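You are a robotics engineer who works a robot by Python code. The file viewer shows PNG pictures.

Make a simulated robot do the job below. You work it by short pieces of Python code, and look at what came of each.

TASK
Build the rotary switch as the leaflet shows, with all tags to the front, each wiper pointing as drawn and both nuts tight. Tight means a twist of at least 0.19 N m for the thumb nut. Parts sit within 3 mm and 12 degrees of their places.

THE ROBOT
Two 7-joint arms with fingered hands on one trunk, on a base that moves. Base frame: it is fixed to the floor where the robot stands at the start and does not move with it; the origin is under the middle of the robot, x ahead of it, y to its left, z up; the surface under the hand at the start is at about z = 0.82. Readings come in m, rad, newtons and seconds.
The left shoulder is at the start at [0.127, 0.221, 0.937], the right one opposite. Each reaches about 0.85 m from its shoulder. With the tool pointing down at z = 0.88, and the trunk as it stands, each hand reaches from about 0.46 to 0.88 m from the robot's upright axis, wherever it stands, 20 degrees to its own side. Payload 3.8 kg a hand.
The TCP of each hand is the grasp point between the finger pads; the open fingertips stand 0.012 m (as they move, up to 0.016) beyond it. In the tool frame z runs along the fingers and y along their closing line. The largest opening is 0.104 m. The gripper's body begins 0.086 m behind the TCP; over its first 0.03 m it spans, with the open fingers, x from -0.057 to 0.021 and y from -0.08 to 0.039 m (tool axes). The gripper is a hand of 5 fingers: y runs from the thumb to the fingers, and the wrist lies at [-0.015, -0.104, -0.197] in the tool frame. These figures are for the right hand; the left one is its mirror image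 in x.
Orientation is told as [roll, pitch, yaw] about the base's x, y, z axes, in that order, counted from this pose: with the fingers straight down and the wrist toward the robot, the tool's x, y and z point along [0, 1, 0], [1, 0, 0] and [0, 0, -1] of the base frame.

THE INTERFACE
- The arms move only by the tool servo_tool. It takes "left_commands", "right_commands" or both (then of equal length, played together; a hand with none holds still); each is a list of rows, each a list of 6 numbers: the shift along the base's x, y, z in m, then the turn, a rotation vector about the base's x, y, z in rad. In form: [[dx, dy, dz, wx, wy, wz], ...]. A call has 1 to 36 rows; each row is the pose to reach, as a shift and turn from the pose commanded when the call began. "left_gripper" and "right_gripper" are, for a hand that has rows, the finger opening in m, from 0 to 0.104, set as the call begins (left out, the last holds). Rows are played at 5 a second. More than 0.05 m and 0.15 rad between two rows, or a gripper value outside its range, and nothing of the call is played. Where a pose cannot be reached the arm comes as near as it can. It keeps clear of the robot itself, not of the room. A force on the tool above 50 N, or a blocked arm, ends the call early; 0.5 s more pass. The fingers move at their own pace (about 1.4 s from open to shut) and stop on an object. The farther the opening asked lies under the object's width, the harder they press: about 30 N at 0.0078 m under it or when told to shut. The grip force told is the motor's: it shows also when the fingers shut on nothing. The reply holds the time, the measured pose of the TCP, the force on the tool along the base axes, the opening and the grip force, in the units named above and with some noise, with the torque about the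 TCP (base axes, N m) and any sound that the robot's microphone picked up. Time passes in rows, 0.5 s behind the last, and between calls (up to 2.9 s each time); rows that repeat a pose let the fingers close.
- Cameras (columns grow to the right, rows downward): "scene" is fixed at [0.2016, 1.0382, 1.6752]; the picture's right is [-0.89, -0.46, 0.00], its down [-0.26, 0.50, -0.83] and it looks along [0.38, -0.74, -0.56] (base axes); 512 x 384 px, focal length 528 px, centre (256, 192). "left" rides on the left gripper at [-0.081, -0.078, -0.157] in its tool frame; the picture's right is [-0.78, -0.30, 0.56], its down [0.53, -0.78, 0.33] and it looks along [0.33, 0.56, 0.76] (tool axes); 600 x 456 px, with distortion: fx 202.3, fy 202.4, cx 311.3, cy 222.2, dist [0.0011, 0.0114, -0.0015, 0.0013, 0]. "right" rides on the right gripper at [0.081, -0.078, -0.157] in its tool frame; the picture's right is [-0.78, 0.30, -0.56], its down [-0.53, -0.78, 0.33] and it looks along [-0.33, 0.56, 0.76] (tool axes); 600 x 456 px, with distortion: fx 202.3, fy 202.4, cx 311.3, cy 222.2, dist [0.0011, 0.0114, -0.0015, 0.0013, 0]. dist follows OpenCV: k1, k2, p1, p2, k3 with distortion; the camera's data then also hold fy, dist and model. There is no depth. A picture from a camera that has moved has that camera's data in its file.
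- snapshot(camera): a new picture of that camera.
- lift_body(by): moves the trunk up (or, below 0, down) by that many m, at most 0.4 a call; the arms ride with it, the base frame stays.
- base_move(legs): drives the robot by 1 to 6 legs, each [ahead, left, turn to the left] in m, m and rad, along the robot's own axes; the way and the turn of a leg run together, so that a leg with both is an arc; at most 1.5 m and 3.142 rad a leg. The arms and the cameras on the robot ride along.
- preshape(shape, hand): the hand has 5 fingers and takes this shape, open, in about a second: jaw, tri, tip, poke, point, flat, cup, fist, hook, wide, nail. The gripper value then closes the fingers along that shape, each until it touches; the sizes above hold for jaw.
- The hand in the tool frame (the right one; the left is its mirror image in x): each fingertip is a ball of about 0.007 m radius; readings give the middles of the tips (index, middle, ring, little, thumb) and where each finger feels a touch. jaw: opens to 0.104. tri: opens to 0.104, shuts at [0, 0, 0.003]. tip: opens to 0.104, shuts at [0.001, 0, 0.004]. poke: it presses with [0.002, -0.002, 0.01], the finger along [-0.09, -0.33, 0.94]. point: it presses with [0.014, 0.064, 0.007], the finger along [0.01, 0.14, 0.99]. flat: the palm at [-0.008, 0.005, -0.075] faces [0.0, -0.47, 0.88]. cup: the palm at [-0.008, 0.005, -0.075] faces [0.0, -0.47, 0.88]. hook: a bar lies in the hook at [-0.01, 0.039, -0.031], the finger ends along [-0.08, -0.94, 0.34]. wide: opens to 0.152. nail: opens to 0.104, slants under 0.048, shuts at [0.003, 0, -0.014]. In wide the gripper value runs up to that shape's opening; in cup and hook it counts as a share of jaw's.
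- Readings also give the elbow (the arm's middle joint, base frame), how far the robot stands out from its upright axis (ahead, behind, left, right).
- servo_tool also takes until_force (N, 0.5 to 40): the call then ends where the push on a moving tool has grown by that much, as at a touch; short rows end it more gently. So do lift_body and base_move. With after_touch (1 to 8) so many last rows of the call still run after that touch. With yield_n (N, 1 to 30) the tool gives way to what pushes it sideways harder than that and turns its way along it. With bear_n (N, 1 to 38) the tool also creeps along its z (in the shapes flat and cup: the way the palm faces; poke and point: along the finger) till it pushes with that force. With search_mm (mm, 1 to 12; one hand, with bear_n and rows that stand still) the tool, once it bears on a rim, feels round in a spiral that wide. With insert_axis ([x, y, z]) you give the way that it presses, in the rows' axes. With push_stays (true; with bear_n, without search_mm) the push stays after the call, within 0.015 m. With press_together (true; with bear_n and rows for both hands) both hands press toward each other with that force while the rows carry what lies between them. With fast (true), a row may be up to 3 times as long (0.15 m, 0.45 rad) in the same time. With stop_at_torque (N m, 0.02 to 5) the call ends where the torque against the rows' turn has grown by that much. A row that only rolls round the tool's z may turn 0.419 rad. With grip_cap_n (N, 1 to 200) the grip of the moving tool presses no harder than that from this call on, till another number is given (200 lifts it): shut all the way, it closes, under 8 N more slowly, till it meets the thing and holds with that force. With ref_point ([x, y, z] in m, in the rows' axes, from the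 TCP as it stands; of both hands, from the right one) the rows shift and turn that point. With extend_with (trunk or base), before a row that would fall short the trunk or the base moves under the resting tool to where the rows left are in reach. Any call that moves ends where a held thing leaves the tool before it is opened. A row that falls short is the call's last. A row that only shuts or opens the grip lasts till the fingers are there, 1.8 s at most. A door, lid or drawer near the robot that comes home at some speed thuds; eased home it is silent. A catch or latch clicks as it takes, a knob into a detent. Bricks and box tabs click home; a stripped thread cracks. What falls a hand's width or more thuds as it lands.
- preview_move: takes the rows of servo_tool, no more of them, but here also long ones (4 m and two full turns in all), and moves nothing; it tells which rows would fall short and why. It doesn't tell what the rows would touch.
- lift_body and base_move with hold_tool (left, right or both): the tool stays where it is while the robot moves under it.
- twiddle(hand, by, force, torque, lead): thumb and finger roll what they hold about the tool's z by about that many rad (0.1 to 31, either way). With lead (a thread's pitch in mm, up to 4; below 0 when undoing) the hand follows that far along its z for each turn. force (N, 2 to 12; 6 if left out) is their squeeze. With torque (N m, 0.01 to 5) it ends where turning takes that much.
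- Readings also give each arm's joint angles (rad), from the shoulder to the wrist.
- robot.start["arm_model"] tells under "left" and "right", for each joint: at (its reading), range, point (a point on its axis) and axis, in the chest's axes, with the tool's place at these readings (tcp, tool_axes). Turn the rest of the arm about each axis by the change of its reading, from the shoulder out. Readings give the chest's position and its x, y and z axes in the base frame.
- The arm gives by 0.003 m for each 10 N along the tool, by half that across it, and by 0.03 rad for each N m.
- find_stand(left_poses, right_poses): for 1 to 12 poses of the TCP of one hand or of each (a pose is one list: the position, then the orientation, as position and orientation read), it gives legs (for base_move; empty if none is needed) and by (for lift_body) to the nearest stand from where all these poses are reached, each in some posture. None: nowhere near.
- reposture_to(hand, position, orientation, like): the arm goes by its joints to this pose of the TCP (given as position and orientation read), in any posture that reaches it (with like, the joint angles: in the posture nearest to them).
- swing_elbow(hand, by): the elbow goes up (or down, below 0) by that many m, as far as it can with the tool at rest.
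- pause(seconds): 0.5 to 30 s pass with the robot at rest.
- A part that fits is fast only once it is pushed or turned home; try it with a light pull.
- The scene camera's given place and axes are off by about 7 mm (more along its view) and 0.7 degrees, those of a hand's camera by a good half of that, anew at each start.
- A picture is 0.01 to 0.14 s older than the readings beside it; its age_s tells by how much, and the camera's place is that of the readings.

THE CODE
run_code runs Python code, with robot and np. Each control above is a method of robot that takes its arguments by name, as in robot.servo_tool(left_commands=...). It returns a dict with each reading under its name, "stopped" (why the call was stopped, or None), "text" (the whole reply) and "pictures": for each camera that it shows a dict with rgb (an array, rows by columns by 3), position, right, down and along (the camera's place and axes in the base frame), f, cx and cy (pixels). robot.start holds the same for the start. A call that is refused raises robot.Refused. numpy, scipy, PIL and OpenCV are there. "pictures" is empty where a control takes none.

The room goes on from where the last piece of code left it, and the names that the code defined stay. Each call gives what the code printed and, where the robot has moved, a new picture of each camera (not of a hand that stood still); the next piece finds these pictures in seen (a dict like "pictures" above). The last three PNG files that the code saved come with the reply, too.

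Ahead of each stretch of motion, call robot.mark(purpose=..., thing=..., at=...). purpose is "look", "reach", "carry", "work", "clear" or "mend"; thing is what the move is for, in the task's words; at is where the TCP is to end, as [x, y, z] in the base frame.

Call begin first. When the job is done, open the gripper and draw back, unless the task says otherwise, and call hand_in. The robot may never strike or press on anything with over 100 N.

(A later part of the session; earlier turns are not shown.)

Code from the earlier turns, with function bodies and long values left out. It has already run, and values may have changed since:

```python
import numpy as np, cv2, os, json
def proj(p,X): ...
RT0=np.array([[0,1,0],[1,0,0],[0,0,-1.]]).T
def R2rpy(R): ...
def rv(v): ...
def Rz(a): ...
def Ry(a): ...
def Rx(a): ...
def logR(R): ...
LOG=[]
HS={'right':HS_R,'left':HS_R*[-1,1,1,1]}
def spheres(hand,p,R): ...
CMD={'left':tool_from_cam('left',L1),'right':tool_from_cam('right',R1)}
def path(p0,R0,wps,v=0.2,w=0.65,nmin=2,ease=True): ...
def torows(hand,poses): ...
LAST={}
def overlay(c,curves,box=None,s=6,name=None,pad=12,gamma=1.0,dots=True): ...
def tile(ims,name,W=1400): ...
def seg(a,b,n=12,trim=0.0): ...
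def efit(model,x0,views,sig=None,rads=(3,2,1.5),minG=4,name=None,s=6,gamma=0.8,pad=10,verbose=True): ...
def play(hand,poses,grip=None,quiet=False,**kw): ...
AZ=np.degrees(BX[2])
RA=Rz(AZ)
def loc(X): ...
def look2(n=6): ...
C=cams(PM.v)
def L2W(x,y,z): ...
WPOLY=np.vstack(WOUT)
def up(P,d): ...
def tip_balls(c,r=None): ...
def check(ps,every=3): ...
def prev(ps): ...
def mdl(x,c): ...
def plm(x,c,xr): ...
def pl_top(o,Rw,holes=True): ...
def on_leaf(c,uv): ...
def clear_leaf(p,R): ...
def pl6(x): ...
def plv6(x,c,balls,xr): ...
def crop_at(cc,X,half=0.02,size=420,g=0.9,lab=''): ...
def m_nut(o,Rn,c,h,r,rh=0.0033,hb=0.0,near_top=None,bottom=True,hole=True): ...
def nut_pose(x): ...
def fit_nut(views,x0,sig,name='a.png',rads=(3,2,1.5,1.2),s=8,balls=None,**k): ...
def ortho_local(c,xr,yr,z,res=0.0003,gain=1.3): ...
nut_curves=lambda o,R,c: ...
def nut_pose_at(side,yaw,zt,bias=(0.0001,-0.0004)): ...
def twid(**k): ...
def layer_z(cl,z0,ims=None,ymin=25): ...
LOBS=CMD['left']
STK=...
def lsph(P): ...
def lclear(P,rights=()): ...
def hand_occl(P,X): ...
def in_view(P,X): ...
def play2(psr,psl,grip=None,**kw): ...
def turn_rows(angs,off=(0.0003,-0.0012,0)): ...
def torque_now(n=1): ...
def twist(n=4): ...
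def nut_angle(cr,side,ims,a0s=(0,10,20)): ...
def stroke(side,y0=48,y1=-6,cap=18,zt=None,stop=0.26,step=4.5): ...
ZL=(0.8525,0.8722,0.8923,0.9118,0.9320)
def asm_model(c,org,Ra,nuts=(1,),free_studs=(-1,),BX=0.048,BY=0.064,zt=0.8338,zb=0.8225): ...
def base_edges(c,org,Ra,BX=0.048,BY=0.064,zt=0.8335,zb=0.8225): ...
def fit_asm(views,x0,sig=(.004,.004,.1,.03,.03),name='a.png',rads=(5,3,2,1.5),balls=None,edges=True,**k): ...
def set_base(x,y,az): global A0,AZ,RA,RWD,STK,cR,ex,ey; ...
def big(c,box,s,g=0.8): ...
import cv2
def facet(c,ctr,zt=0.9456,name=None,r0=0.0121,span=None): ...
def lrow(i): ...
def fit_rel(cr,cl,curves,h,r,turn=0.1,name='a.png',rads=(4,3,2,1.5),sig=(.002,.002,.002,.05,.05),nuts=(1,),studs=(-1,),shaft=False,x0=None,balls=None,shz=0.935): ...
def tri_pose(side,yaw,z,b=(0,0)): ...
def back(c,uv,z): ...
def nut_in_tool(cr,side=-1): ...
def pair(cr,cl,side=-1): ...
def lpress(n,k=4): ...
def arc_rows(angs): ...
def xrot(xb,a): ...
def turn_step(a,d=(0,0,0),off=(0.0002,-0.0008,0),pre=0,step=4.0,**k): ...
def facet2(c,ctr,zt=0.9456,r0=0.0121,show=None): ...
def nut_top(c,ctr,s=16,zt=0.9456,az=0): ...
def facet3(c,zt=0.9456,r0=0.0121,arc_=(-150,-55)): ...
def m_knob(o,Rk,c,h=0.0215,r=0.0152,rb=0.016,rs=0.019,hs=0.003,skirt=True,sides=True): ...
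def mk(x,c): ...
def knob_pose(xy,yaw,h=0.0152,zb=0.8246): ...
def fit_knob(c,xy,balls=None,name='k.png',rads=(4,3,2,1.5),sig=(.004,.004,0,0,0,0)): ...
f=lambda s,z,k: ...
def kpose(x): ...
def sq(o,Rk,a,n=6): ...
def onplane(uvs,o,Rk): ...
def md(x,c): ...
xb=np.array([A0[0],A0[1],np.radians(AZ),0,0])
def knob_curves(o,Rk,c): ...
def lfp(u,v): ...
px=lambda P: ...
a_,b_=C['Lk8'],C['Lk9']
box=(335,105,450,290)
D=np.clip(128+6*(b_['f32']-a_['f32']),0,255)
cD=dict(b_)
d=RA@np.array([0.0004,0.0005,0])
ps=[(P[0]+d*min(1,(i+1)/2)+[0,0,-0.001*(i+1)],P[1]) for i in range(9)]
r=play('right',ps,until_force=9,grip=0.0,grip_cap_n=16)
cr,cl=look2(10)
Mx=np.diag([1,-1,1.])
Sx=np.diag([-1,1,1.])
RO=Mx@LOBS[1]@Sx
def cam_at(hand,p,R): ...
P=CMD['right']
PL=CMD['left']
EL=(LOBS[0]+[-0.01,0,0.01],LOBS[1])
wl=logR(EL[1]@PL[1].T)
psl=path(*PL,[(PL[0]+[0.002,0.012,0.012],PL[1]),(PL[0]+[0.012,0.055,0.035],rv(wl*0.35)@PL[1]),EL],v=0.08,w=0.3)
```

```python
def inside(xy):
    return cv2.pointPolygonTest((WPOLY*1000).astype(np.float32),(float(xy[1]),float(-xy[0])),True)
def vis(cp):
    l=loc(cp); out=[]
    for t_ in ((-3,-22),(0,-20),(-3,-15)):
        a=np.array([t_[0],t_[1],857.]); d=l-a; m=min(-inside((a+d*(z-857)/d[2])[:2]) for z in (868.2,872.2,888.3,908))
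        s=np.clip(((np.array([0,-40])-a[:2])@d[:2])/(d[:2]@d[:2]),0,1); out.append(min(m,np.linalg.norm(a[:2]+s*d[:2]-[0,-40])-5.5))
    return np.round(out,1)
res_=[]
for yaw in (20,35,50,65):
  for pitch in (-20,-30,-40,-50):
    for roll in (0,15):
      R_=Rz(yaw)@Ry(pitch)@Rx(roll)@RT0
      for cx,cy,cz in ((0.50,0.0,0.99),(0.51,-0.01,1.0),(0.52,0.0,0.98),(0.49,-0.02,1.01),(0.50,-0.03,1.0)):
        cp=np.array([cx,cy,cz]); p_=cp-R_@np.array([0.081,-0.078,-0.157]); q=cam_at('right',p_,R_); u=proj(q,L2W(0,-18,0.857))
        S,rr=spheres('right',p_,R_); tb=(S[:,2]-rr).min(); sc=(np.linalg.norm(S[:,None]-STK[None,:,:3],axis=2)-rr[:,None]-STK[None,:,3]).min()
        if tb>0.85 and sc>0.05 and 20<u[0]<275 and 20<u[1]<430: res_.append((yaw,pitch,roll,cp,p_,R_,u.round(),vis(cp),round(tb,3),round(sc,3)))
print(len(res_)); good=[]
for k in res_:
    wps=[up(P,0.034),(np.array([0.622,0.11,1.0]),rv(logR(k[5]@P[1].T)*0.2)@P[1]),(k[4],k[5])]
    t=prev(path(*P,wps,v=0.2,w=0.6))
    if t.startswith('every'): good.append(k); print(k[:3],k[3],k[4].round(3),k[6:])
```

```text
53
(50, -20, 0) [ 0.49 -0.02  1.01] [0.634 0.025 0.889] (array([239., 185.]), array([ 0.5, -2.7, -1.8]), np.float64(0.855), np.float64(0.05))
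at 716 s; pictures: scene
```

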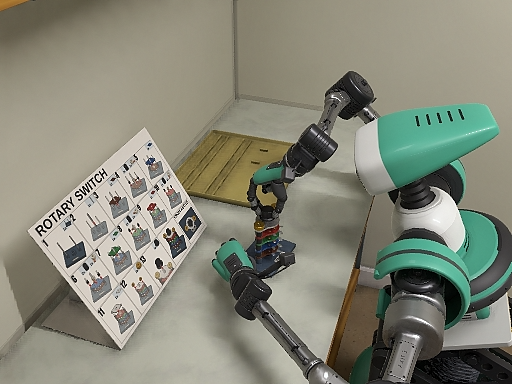

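```python
P=CMD['right']; RE=Rz(40)@Ry(-12)@RT0; E=(np.array([0.645,0.02,1.0]),RE); w=logR(RE@P[1].T)
psr=[P,P]+path(*P,[up(P,0.012),up(P,0.036),(np.array([0.624,0.115,1.005]),rv(w*0.3)@P[1]),E],v=0.14,w=0.5)
psl=path(*PL,[(PL[0]+[0.002,0.012,0.012],PL[1]),(PL[0]+[0.012,0.055,0.035],rv(wl*0.35)@PL[1]),EL],v=0.08,w=0.3)
n=max(len(psr),len(psl)); psr+=[psr[-1]]*(n-len(psr)); psl=[PL]*(n-len(psl))+psl
t=robot.preview_move(right_commands=torows('right',psr),left_commands=torows('left',psl))['text']; print(n,t[:120])
if t.startswith('every'):
    robot.mark(purpose='clear',thing='rotary switch',at=[float(v) for v in E[0]])
    r=play2(psr,psl,grip=0.07); print(r.get('heard'),r['left_position'])
    cr,cl=look2(16); C['Rf']=cr; C['Lf']=cl
    x=fit_asm([cr,cl],xb,sig=(.003,.003,.05,0,0),balls=tip_balls(cr),edges=True,rads=(4,3,2,1.5),nuts=(1,-1),free_studs=(),name=None); xf=x.copy()
    ims=[]
    for c in (cl,cr):
        u=proj(c,np.array([L2W(a,b_,z) for a in (-50,50) for b_ in (-66,66) for z in (0.822,)]+[L2W(0,s_*55,0.968) for s_ in (1,-1)])); bx=(max(int(u[:,0].min())-4,0),max(int(u[:,1].min())-4,0),int(u[:,0].max())+4,int(u[:,1].max())+4)
        ims.append(big(c,bx,950/max(bx[2]-bx[0],bx[3]-bx[1]),g=0.65))
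    tile(ims,'v.png',W=2000)
```

```text
13 every row is in reach
left fingertips at the last pose, as now bent (base frame): [[0.676, 0.312, 0.904], [0.647, 0.341,
t 719.3 p [ 643.8   16.3 1000.9] cmd [ 645.   20. 1000.] F [0.9, 0.3, 0.1] T [0.01, 0.0, -0.02] w 0.0704 g 0.0 elb [ 0.53 -0.39  1.04]
    idx [ 8.9 42.6  3.8] thumb [  0.1 -43.3   2.8] touch None
   left F [0.1, -0.1, 0.2] None
None [0.676, 0.3153, 0.9059]
refine n 28 [ 1.   0.4 -0.4 -0.9  0.4 -2.5] rms 0.1
refine n 22 [ 0.5 -0.7 -0.6 -6.   0.7 -1.8] rms 0.09
base [614.9 163.4] az -2.03 tilt [0. 0.] moved mm [-21.5  12.7] turned -22.6
at 719 s; pictures: scene, right, left, v.png
```

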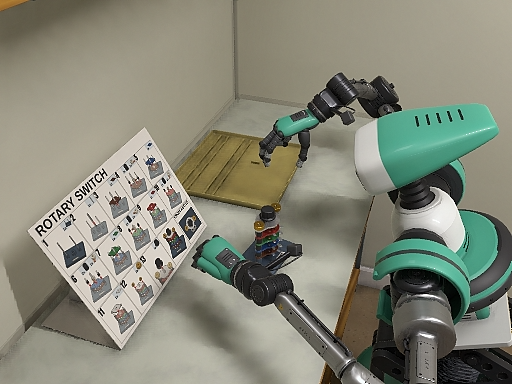

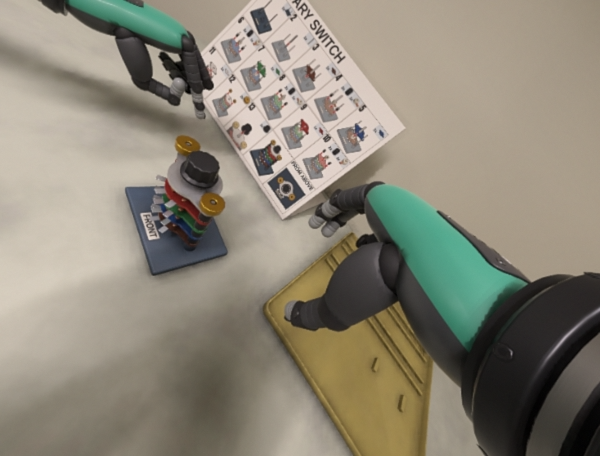

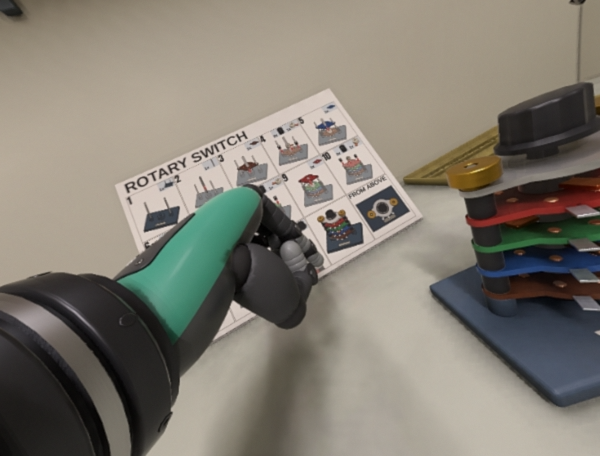

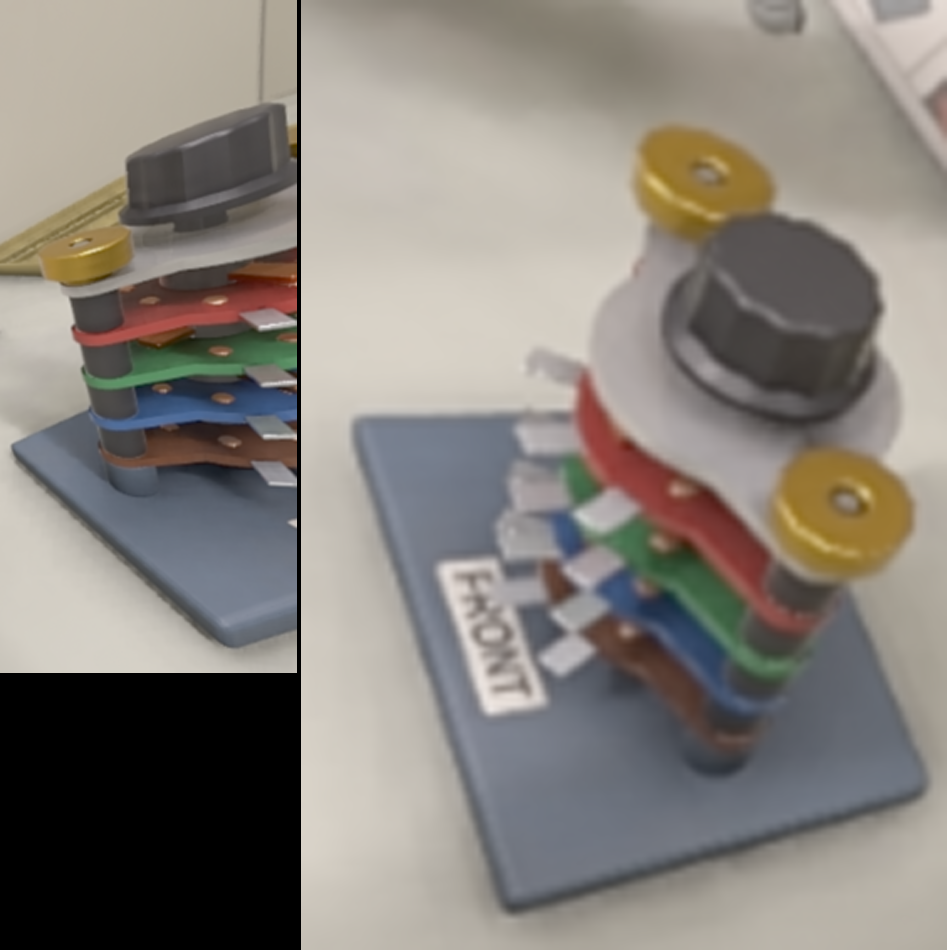

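```python
robot.mark(purpose='clear',thing='base of the rotary switch',at=[float(v) for v in CMD['left'][0]])
r=robot.preshape(shape='jaw',hand='left'); LOG.append({k:v for k,v in r.items() if k!='pictures'}); LAST['r']=r
print(r['left_width'],r['left_wrist_force'],r.get('left_touch'),r.get('heard'),r['right_width'])
cr,cl=look2(16)
x=fit_asm([cr,cl],xf,sig=(.003,.003,.05,0,0),balls=tip_balls(cr),edges=True,rads=(3,2,1.5),nuts=(1,-1),free_studs=(),name=None)
set_base(x[0],x[1],np.degrees(x[2]))
def kc(x_,c):
    o=L2W(x_[0]*1000,x_[1]*1000,x_[2]); A=knob_curves(L2W(0,0,0.9415),np.eye(3),c); out=[]
    for q in A:
        u=proj(c,q); m=(u[:,0]<594)
        if m.sum()>=2: out.append(q[m]+o-L2W(0,0,0.9415))
    return out
ims=[]; k=efit(kc,[0,0,0.9415],[cr,cl],[.002,.002,.002],rads=(4,3,2,1.5),name=ims,s=6)
for s_ in (1,-1):
    ph=facet2(cr,L2W(0,40*s_,0)); print('nut',s_,'rel',round((ph[0]-AZ)%30,1),'amp',round(ph[1],2))
cv=[]
for z,a in ((ZL[3],180),(ZL[2],90),(ZL[1],180)):
    R_=RA@Rz(a); o=L2W(0,0,z+0.0045); cv+=[seg(o+R_@[0.010,s_*0.0036,0],o+R_@[0.023,s_*0.0036,0],7,0.0) for s_ in (1,-1)]
ims.append(overlay(cl,cv,box=(470,160,600,310),s=6,gamma=0.6))
tile(ims,'v.png',W=2000)
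```

```text
0.0946 [-0.5, -0.3, 0.2] None None 0.0704
refine n 28 [ 0.8 -0.1 -0.2  1.   0.2 -1.4] rms 0.1
refine n 22 [ 0.4  0.4 -0.1 -0.3  0.1 -0.2] rms 0.06
base [614.6 163.6] az -2.35 tilt [0. 0.] moved mm [-21.8  13. ] turned -22.9
[ -0.1  -0.2 941.3] +- [0.1 0.1 0.1] rms 0.27
nut 1 rel 15.0 amp 0.11
nut -1 rel 20.8 amp 0.11
at 720 s; pictures: scene, left, v.png
```

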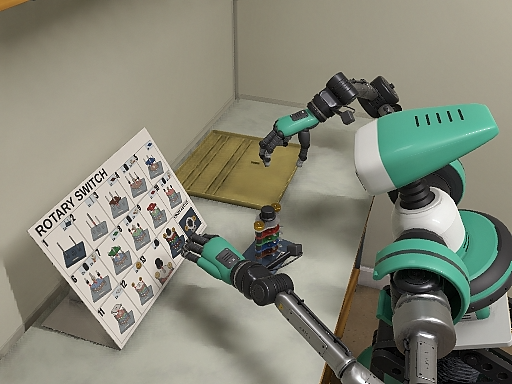

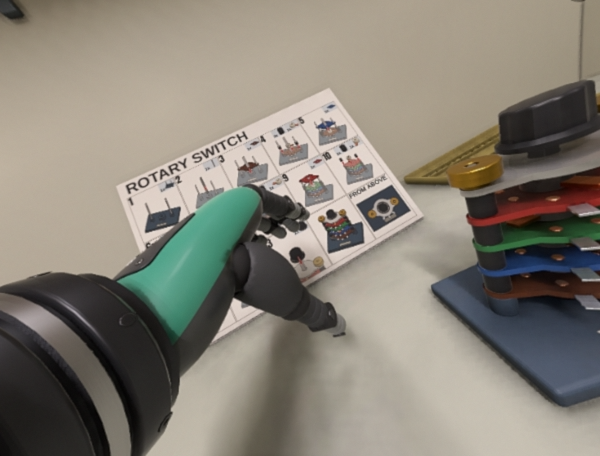

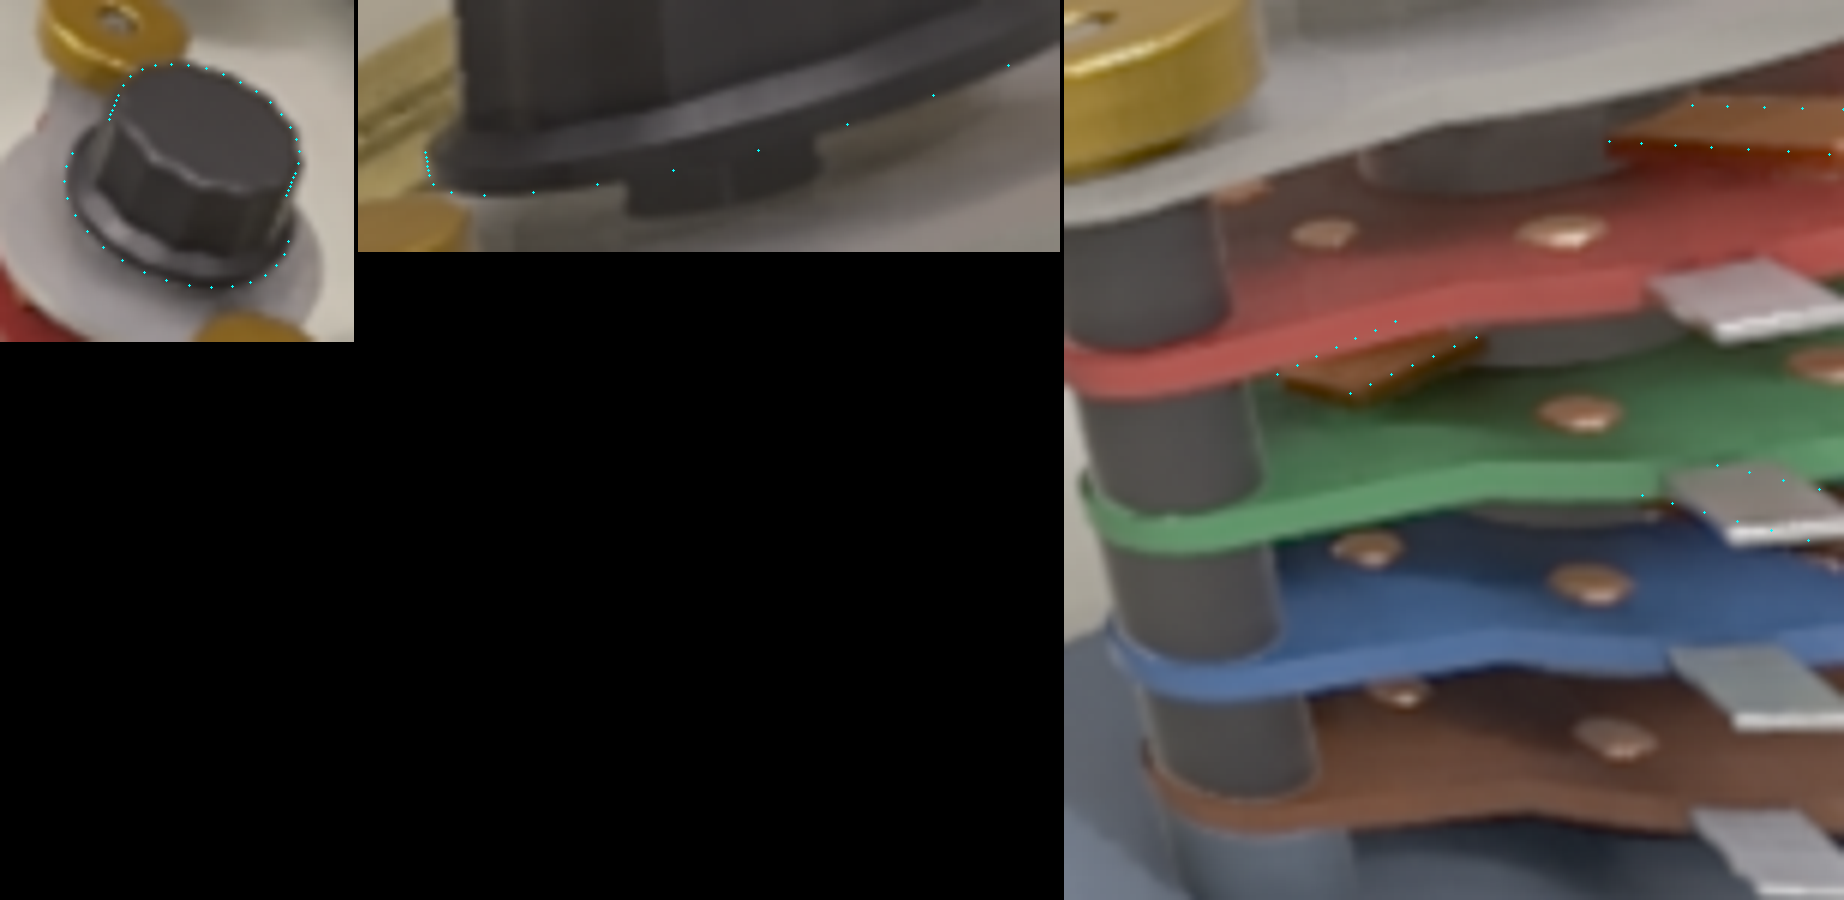

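Request:
hand_in()

```text
Handed in.
```

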